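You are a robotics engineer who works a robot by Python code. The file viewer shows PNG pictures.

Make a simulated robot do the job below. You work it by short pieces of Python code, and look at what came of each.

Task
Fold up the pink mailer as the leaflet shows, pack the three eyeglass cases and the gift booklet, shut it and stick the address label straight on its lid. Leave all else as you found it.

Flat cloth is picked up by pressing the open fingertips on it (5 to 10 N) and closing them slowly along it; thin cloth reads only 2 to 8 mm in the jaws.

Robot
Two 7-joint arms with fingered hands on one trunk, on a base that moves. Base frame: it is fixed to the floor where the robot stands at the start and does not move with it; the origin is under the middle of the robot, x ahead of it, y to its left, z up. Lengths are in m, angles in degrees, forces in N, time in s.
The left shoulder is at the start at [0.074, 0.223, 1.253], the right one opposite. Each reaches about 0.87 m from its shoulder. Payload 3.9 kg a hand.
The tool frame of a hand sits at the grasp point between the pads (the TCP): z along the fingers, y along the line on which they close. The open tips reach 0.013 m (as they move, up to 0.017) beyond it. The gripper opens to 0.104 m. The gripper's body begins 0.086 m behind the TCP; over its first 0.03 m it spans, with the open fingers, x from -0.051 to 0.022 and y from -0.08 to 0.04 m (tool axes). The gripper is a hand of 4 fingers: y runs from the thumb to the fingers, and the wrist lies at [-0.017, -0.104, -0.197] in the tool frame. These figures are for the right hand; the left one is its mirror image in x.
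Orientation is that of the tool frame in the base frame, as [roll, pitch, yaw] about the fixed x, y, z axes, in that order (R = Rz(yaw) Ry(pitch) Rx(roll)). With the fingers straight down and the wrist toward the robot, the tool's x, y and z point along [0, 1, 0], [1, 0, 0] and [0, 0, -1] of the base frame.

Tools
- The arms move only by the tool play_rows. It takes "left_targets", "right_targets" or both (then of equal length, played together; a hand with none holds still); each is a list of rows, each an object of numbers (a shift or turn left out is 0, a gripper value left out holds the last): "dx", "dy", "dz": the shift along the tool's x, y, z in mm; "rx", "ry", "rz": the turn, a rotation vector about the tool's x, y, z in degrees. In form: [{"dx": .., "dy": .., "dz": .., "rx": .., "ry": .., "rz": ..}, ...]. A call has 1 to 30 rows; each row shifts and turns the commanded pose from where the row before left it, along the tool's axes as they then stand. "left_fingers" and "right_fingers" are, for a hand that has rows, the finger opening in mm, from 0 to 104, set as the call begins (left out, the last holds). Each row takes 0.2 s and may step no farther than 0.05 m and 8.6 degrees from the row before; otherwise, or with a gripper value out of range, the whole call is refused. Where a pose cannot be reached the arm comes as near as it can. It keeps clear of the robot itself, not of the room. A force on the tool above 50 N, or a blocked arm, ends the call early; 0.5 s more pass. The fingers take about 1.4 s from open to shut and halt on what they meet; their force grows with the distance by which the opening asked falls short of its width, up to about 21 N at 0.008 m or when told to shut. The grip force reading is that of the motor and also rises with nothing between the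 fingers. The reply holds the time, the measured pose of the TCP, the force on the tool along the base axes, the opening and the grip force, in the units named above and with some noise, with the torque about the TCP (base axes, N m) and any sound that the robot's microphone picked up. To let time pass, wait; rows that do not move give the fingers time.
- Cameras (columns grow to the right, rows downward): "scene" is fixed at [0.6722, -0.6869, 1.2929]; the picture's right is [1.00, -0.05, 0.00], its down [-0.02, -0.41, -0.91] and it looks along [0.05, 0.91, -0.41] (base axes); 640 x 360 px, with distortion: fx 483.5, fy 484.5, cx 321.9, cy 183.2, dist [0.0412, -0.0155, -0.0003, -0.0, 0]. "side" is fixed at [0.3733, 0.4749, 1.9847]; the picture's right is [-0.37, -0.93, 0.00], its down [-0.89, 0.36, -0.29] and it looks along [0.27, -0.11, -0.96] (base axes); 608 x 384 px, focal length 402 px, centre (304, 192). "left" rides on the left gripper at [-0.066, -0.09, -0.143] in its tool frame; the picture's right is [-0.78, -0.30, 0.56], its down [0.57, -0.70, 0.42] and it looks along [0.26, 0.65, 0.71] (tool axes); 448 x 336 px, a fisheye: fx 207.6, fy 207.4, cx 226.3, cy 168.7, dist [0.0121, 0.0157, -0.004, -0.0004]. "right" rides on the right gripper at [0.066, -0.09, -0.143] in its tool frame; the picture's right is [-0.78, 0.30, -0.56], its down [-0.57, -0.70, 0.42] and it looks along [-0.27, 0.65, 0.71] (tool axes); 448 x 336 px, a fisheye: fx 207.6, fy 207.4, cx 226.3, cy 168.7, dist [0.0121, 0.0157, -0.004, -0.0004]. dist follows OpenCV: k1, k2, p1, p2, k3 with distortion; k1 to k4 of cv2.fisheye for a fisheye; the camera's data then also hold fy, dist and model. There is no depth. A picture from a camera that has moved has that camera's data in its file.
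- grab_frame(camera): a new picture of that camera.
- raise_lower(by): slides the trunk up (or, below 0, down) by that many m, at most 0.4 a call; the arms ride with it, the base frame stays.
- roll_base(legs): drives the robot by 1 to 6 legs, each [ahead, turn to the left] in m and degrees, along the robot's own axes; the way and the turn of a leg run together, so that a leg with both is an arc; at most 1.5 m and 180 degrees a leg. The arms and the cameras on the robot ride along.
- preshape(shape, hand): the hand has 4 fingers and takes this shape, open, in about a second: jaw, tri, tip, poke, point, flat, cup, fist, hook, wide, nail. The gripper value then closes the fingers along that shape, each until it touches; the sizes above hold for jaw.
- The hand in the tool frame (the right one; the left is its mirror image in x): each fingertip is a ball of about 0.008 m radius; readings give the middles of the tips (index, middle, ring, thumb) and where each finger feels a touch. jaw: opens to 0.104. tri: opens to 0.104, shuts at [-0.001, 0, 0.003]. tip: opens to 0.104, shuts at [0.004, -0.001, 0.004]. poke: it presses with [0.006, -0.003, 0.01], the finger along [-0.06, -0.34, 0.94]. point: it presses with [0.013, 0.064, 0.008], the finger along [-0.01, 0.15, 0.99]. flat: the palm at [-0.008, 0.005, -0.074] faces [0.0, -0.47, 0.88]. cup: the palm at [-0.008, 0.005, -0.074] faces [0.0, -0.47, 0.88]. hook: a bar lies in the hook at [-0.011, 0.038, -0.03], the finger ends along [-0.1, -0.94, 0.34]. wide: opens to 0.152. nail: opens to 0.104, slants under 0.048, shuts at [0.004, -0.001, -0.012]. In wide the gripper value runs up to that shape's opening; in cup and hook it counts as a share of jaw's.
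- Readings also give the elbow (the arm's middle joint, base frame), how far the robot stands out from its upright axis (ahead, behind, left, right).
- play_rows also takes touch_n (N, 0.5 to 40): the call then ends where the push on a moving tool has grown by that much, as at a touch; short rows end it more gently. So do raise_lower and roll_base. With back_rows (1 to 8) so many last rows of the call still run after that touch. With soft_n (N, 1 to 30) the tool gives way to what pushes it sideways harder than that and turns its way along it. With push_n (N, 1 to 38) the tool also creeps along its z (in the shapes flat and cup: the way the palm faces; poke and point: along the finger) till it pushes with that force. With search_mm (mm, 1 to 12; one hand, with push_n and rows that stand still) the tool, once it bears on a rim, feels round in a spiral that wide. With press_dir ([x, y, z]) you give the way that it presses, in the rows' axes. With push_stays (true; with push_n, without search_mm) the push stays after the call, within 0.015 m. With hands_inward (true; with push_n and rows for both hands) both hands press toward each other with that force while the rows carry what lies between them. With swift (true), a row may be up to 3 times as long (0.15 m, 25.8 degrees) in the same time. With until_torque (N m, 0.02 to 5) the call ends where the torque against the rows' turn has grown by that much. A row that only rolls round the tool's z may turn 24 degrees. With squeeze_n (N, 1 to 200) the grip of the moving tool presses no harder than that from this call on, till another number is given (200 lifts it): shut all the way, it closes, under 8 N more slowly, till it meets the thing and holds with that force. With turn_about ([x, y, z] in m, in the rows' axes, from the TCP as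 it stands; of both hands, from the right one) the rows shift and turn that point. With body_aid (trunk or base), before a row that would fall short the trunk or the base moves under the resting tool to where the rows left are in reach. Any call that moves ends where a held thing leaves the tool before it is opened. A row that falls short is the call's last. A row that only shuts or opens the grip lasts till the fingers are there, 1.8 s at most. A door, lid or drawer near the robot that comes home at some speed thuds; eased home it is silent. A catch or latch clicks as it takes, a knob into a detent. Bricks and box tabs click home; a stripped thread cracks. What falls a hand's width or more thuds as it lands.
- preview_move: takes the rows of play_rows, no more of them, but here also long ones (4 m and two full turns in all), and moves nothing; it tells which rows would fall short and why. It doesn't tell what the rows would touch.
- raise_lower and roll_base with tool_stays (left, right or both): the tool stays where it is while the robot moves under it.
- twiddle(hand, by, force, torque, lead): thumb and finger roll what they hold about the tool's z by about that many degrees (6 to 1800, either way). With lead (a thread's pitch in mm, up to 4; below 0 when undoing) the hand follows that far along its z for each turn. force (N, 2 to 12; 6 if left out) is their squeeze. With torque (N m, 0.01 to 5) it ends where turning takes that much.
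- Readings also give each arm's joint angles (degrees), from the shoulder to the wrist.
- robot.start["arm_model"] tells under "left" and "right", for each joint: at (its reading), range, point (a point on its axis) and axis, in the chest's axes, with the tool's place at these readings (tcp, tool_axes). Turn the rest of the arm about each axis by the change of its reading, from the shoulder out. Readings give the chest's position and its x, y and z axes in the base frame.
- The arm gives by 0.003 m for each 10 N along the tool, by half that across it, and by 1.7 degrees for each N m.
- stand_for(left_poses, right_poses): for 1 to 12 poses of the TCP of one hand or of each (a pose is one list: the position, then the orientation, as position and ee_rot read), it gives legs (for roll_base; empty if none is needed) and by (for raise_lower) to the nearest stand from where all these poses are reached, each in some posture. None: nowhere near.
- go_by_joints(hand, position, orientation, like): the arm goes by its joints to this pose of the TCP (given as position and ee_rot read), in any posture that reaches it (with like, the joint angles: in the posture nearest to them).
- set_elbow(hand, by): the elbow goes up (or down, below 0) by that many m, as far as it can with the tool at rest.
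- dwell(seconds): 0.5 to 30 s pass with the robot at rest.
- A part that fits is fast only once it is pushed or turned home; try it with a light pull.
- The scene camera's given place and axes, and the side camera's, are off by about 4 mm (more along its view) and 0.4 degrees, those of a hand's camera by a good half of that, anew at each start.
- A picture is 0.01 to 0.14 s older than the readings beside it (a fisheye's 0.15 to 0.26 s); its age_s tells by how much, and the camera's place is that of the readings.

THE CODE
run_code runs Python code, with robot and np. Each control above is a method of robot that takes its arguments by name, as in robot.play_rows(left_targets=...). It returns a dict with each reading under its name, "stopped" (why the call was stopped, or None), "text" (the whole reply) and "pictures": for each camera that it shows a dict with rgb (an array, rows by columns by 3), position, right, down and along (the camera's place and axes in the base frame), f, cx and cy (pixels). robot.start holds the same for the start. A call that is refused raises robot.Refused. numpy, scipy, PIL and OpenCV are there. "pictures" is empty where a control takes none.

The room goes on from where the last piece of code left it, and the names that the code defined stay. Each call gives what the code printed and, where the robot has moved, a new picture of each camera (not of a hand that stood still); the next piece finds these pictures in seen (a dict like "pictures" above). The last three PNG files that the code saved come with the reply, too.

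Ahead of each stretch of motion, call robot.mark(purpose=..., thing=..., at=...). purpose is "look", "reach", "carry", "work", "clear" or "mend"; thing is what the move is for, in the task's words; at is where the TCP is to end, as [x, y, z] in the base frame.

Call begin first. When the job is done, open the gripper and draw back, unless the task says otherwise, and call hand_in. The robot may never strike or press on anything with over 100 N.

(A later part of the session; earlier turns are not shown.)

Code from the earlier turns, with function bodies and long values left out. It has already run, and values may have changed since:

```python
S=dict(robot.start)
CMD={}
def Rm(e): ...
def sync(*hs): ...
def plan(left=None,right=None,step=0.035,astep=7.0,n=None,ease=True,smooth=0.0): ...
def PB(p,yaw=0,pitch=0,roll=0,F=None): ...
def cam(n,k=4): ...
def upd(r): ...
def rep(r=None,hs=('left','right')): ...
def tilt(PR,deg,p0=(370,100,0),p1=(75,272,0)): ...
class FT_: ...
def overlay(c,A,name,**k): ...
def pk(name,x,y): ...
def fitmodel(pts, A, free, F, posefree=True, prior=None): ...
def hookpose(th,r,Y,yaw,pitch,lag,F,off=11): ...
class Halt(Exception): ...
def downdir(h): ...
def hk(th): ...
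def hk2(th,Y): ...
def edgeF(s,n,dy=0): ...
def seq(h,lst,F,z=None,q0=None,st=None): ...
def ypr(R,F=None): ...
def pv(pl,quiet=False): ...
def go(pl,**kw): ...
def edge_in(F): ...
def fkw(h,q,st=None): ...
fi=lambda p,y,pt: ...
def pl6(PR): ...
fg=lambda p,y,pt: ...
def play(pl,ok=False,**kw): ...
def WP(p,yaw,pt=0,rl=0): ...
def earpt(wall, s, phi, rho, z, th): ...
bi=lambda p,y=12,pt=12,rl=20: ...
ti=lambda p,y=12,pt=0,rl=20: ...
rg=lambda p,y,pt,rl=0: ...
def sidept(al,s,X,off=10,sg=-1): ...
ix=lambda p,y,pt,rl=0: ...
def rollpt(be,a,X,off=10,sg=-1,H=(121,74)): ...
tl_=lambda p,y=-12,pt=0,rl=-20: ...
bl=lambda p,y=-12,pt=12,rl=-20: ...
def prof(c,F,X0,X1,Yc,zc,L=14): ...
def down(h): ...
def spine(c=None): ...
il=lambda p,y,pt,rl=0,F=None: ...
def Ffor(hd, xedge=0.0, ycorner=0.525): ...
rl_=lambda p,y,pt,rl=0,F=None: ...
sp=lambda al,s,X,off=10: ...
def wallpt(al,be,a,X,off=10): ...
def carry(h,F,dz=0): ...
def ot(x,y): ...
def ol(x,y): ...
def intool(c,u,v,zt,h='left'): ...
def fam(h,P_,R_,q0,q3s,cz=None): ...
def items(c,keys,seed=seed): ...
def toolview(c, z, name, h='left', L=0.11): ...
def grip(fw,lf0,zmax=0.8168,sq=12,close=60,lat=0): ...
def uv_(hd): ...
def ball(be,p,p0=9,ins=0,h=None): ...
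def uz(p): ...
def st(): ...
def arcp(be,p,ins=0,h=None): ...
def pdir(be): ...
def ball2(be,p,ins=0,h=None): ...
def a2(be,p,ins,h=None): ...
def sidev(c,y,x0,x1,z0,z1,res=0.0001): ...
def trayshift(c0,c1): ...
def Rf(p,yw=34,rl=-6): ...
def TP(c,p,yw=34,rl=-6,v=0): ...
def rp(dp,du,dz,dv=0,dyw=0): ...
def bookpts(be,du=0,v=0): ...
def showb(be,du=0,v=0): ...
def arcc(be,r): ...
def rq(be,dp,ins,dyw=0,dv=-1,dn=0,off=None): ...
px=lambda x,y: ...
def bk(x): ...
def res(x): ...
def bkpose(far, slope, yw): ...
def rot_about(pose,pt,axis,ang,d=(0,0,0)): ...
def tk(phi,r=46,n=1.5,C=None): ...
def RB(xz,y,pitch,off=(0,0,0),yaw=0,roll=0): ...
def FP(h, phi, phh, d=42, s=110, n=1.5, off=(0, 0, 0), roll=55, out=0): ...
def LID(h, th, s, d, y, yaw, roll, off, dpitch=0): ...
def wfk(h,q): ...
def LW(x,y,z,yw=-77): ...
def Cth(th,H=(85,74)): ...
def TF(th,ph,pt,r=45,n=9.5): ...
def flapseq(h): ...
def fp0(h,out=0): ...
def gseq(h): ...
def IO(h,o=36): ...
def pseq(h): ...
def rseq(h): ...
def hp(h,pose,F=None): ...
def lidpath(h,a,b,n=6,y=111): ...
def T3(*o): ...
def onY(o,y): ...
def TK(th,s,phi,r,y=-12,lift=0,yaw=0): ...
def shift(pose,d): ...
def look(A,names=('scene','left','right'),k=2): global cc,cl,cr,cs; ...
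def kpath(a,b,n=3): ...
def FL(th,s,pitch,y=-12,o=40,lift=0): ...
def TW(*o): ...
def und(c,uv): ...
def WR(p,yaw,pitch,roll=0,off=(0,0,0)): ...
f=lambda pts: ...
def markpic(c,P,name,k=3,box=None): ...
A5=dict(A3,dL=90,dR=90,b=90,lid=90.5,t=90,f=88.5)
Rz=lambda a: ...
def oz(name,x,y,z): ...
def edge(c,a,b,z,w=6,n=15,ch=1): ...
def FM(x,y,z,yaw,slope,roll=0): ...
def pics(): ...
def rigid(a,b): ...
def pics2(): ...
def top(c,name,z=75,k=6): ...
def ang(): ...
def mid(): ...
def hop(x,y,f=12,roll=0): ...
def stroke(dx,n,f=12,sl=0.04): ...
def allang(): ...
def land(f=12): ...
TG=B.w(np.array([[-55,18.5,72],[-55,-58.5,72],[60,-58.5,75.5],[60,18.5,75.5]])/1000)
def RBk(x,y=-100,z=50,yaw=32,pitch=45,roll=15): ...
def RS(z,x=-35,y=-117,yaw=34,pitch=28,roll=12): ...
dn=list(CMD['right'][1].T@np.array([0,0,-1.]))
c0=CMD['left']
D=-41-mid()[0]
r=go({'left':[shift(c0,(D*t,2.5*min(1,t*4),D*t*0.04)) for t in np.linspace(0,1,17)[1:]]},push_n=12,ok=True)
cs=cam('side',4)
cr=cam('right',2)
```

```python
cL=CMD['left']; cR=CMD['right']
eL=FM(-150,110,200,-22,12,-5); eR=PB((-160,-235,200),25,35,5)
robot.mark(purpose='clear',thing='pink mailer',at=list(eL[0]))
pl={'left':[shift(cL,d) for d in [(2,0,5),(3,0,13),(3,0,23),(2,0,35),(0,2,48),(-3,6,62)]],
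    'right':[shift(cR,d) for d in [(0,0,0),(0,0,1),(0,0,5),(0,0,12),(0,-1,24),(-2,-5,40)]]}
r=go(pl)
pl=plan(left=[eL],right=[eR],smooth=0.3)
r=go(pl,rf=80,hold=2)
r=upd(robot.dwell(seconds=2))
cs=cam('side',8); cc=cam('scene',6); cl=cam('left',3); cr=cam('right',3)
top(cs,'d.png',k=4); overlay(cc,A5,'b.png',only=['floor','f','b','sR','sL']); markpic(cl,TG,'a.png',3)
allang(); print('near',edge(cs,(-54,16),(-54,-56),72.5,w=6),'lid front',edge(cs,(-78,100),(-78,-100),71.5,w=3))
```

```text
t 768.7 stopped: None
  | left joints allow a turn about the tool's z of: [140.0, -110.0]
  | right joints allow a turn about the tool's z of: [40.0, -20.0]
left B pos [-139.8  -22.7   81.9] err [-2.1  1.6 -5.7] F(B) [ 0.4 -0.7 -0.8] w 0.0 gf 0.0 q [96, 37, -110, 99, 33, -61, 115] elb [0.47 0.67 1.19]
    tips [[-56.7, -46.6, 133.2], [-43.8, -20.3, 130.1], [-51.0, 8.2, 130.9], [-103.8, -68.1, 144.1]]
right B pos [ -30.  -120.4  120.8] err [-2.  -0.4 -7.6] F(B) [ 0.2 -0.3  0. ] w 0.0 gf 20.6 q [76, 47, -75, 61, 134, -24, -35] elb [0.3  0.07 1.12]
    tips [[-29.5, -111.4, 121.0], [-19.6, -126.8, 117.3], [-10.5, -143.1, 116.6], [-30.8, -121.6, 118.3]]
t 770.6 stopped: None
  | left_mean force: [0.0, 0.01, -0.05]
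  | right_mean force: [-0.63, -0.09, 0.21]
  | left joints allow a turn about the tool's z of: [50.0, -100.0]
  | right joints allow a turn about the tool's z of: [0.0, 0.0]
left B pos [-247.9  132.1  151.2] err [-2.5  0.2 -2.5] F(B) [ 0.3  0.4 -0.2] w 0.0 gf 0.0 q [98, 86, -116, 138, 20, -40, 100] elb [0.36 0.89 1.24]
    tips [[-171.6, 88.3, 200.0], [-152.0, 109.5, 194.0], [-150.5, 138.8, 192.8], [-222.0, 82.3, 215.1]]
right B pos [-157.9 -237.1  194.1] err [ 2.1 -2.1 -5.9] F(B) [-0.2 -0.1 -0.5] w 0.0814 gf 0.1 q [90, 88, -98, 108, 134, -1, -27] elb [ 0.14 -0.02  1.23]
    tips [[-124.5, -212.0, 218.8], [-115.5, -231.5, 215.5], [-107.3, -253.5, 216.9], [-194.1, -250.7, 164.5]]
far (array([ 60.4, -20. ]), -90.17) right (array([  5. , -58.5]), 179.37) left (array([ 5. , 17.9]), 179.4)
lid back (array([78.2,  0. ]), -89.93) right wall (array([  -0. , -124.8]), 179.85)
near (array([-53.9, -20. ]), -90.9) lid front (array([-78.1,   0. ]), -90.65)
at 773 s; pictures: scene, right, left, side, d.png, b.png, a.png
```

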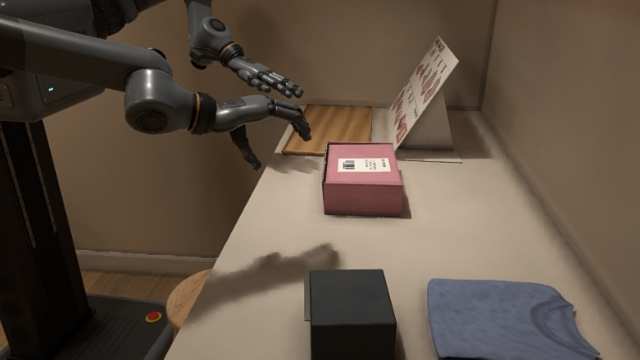

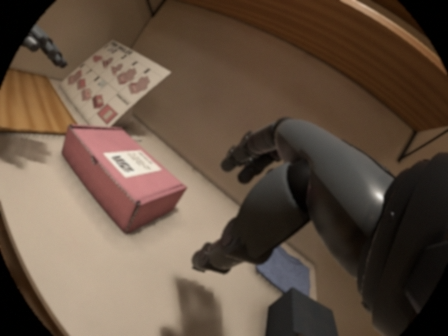

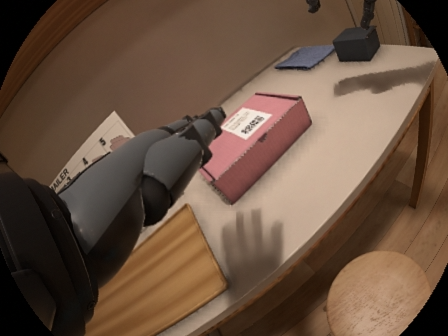

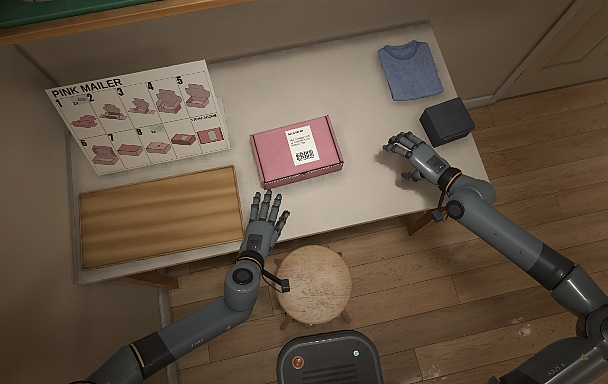

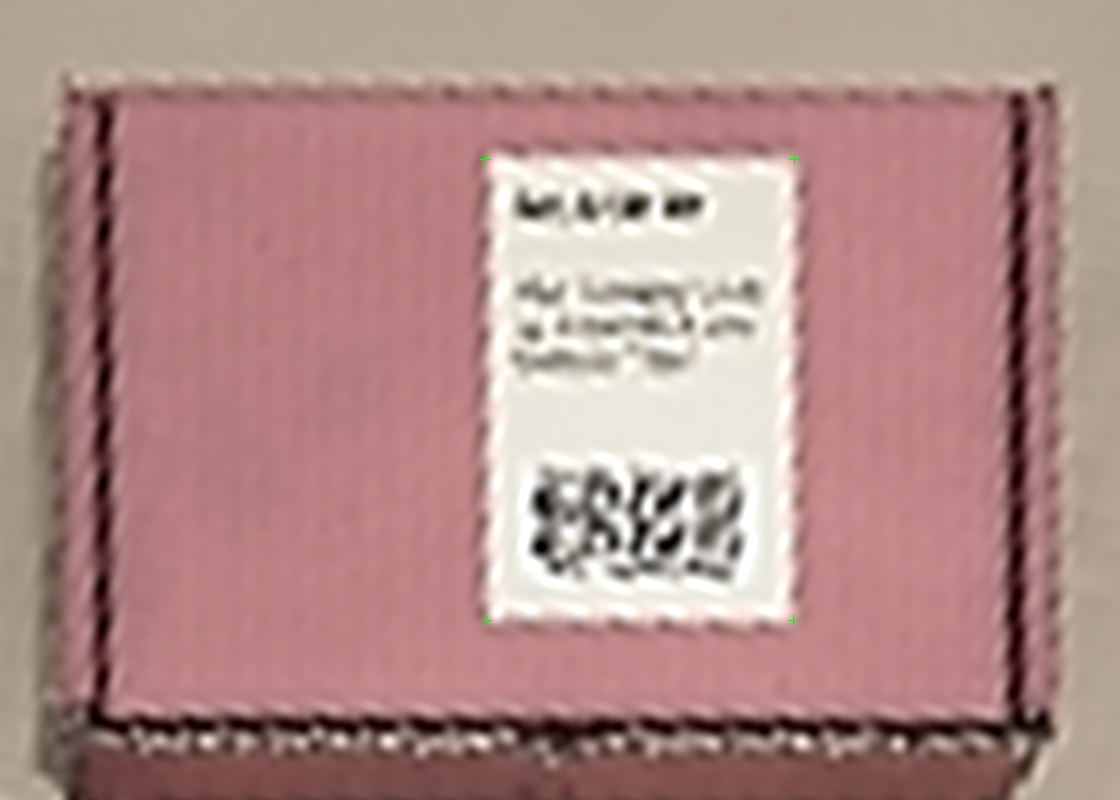

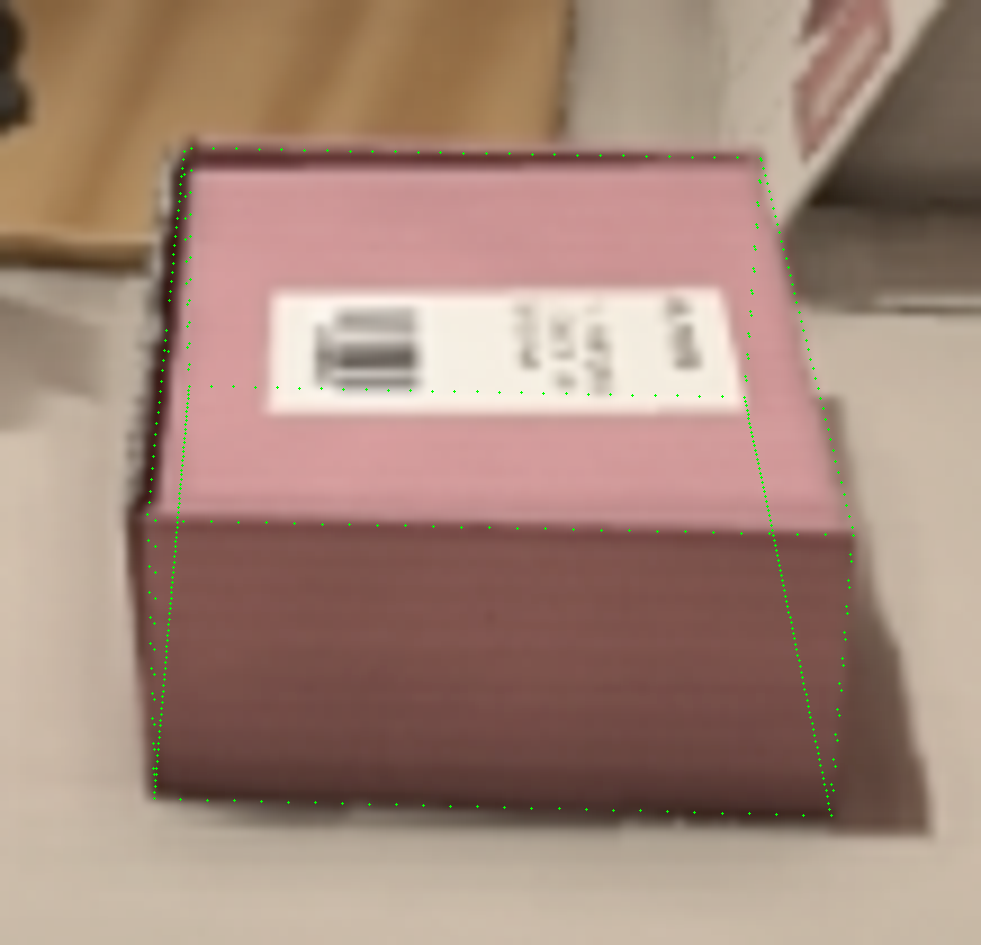

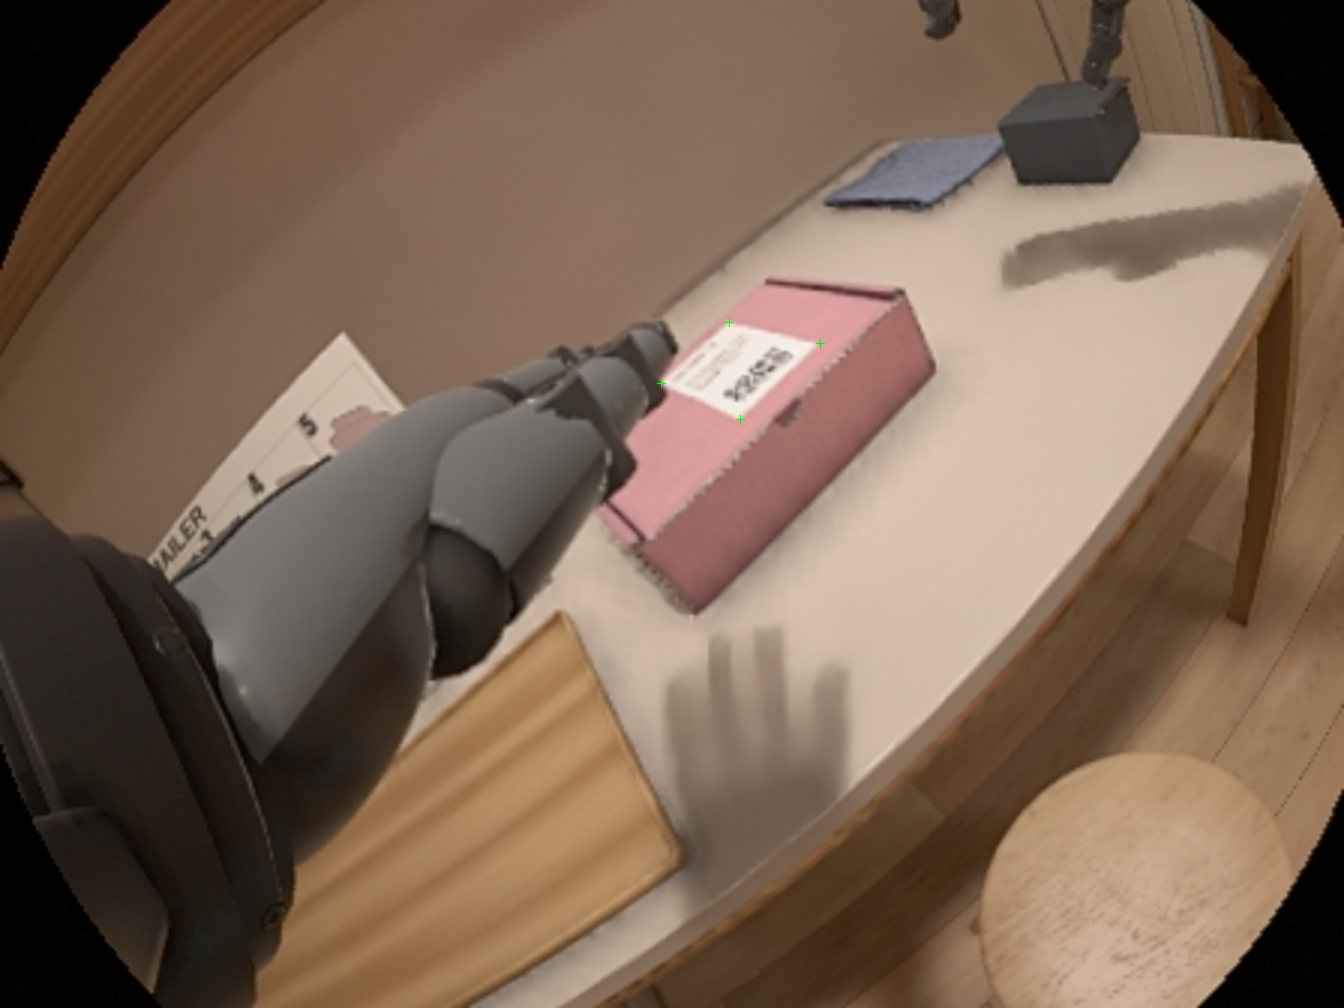

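```python
from PIL import Image
for cam in ("scene","side"):
    r = robot.grab_frame(camera=cam)
    p = r["pictures"][cam]
    im = Image.fromarray(np.asarray(p["rgb"]).astype(np.uint8))
    im = im.resize((im.width*2, im.height*2), Image.LANCZOS)
    im.save(f"final_{cam}.png")
    print(cam, r["text"][:300])
```

```text
scene taken
side taken
at 773 s; pictures: final_scene.png, final_side.png
```

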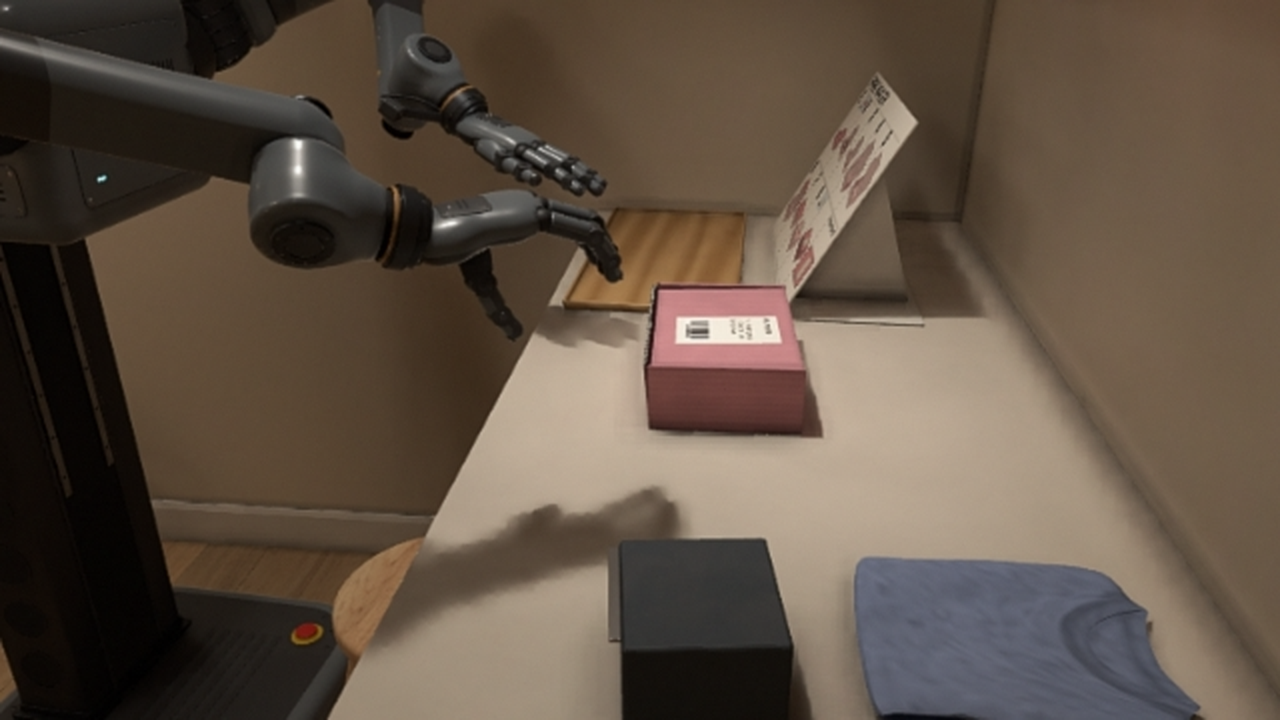

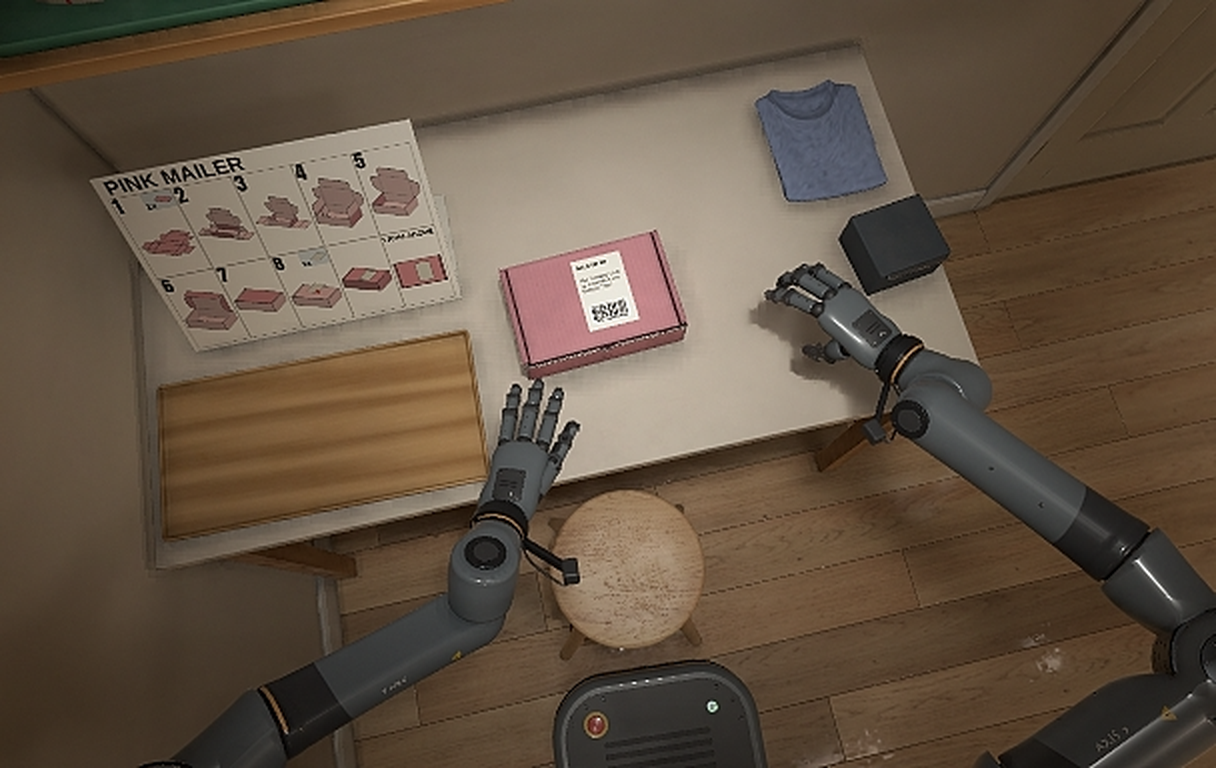

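Request:
hand_in()

```text
Handed in.
```

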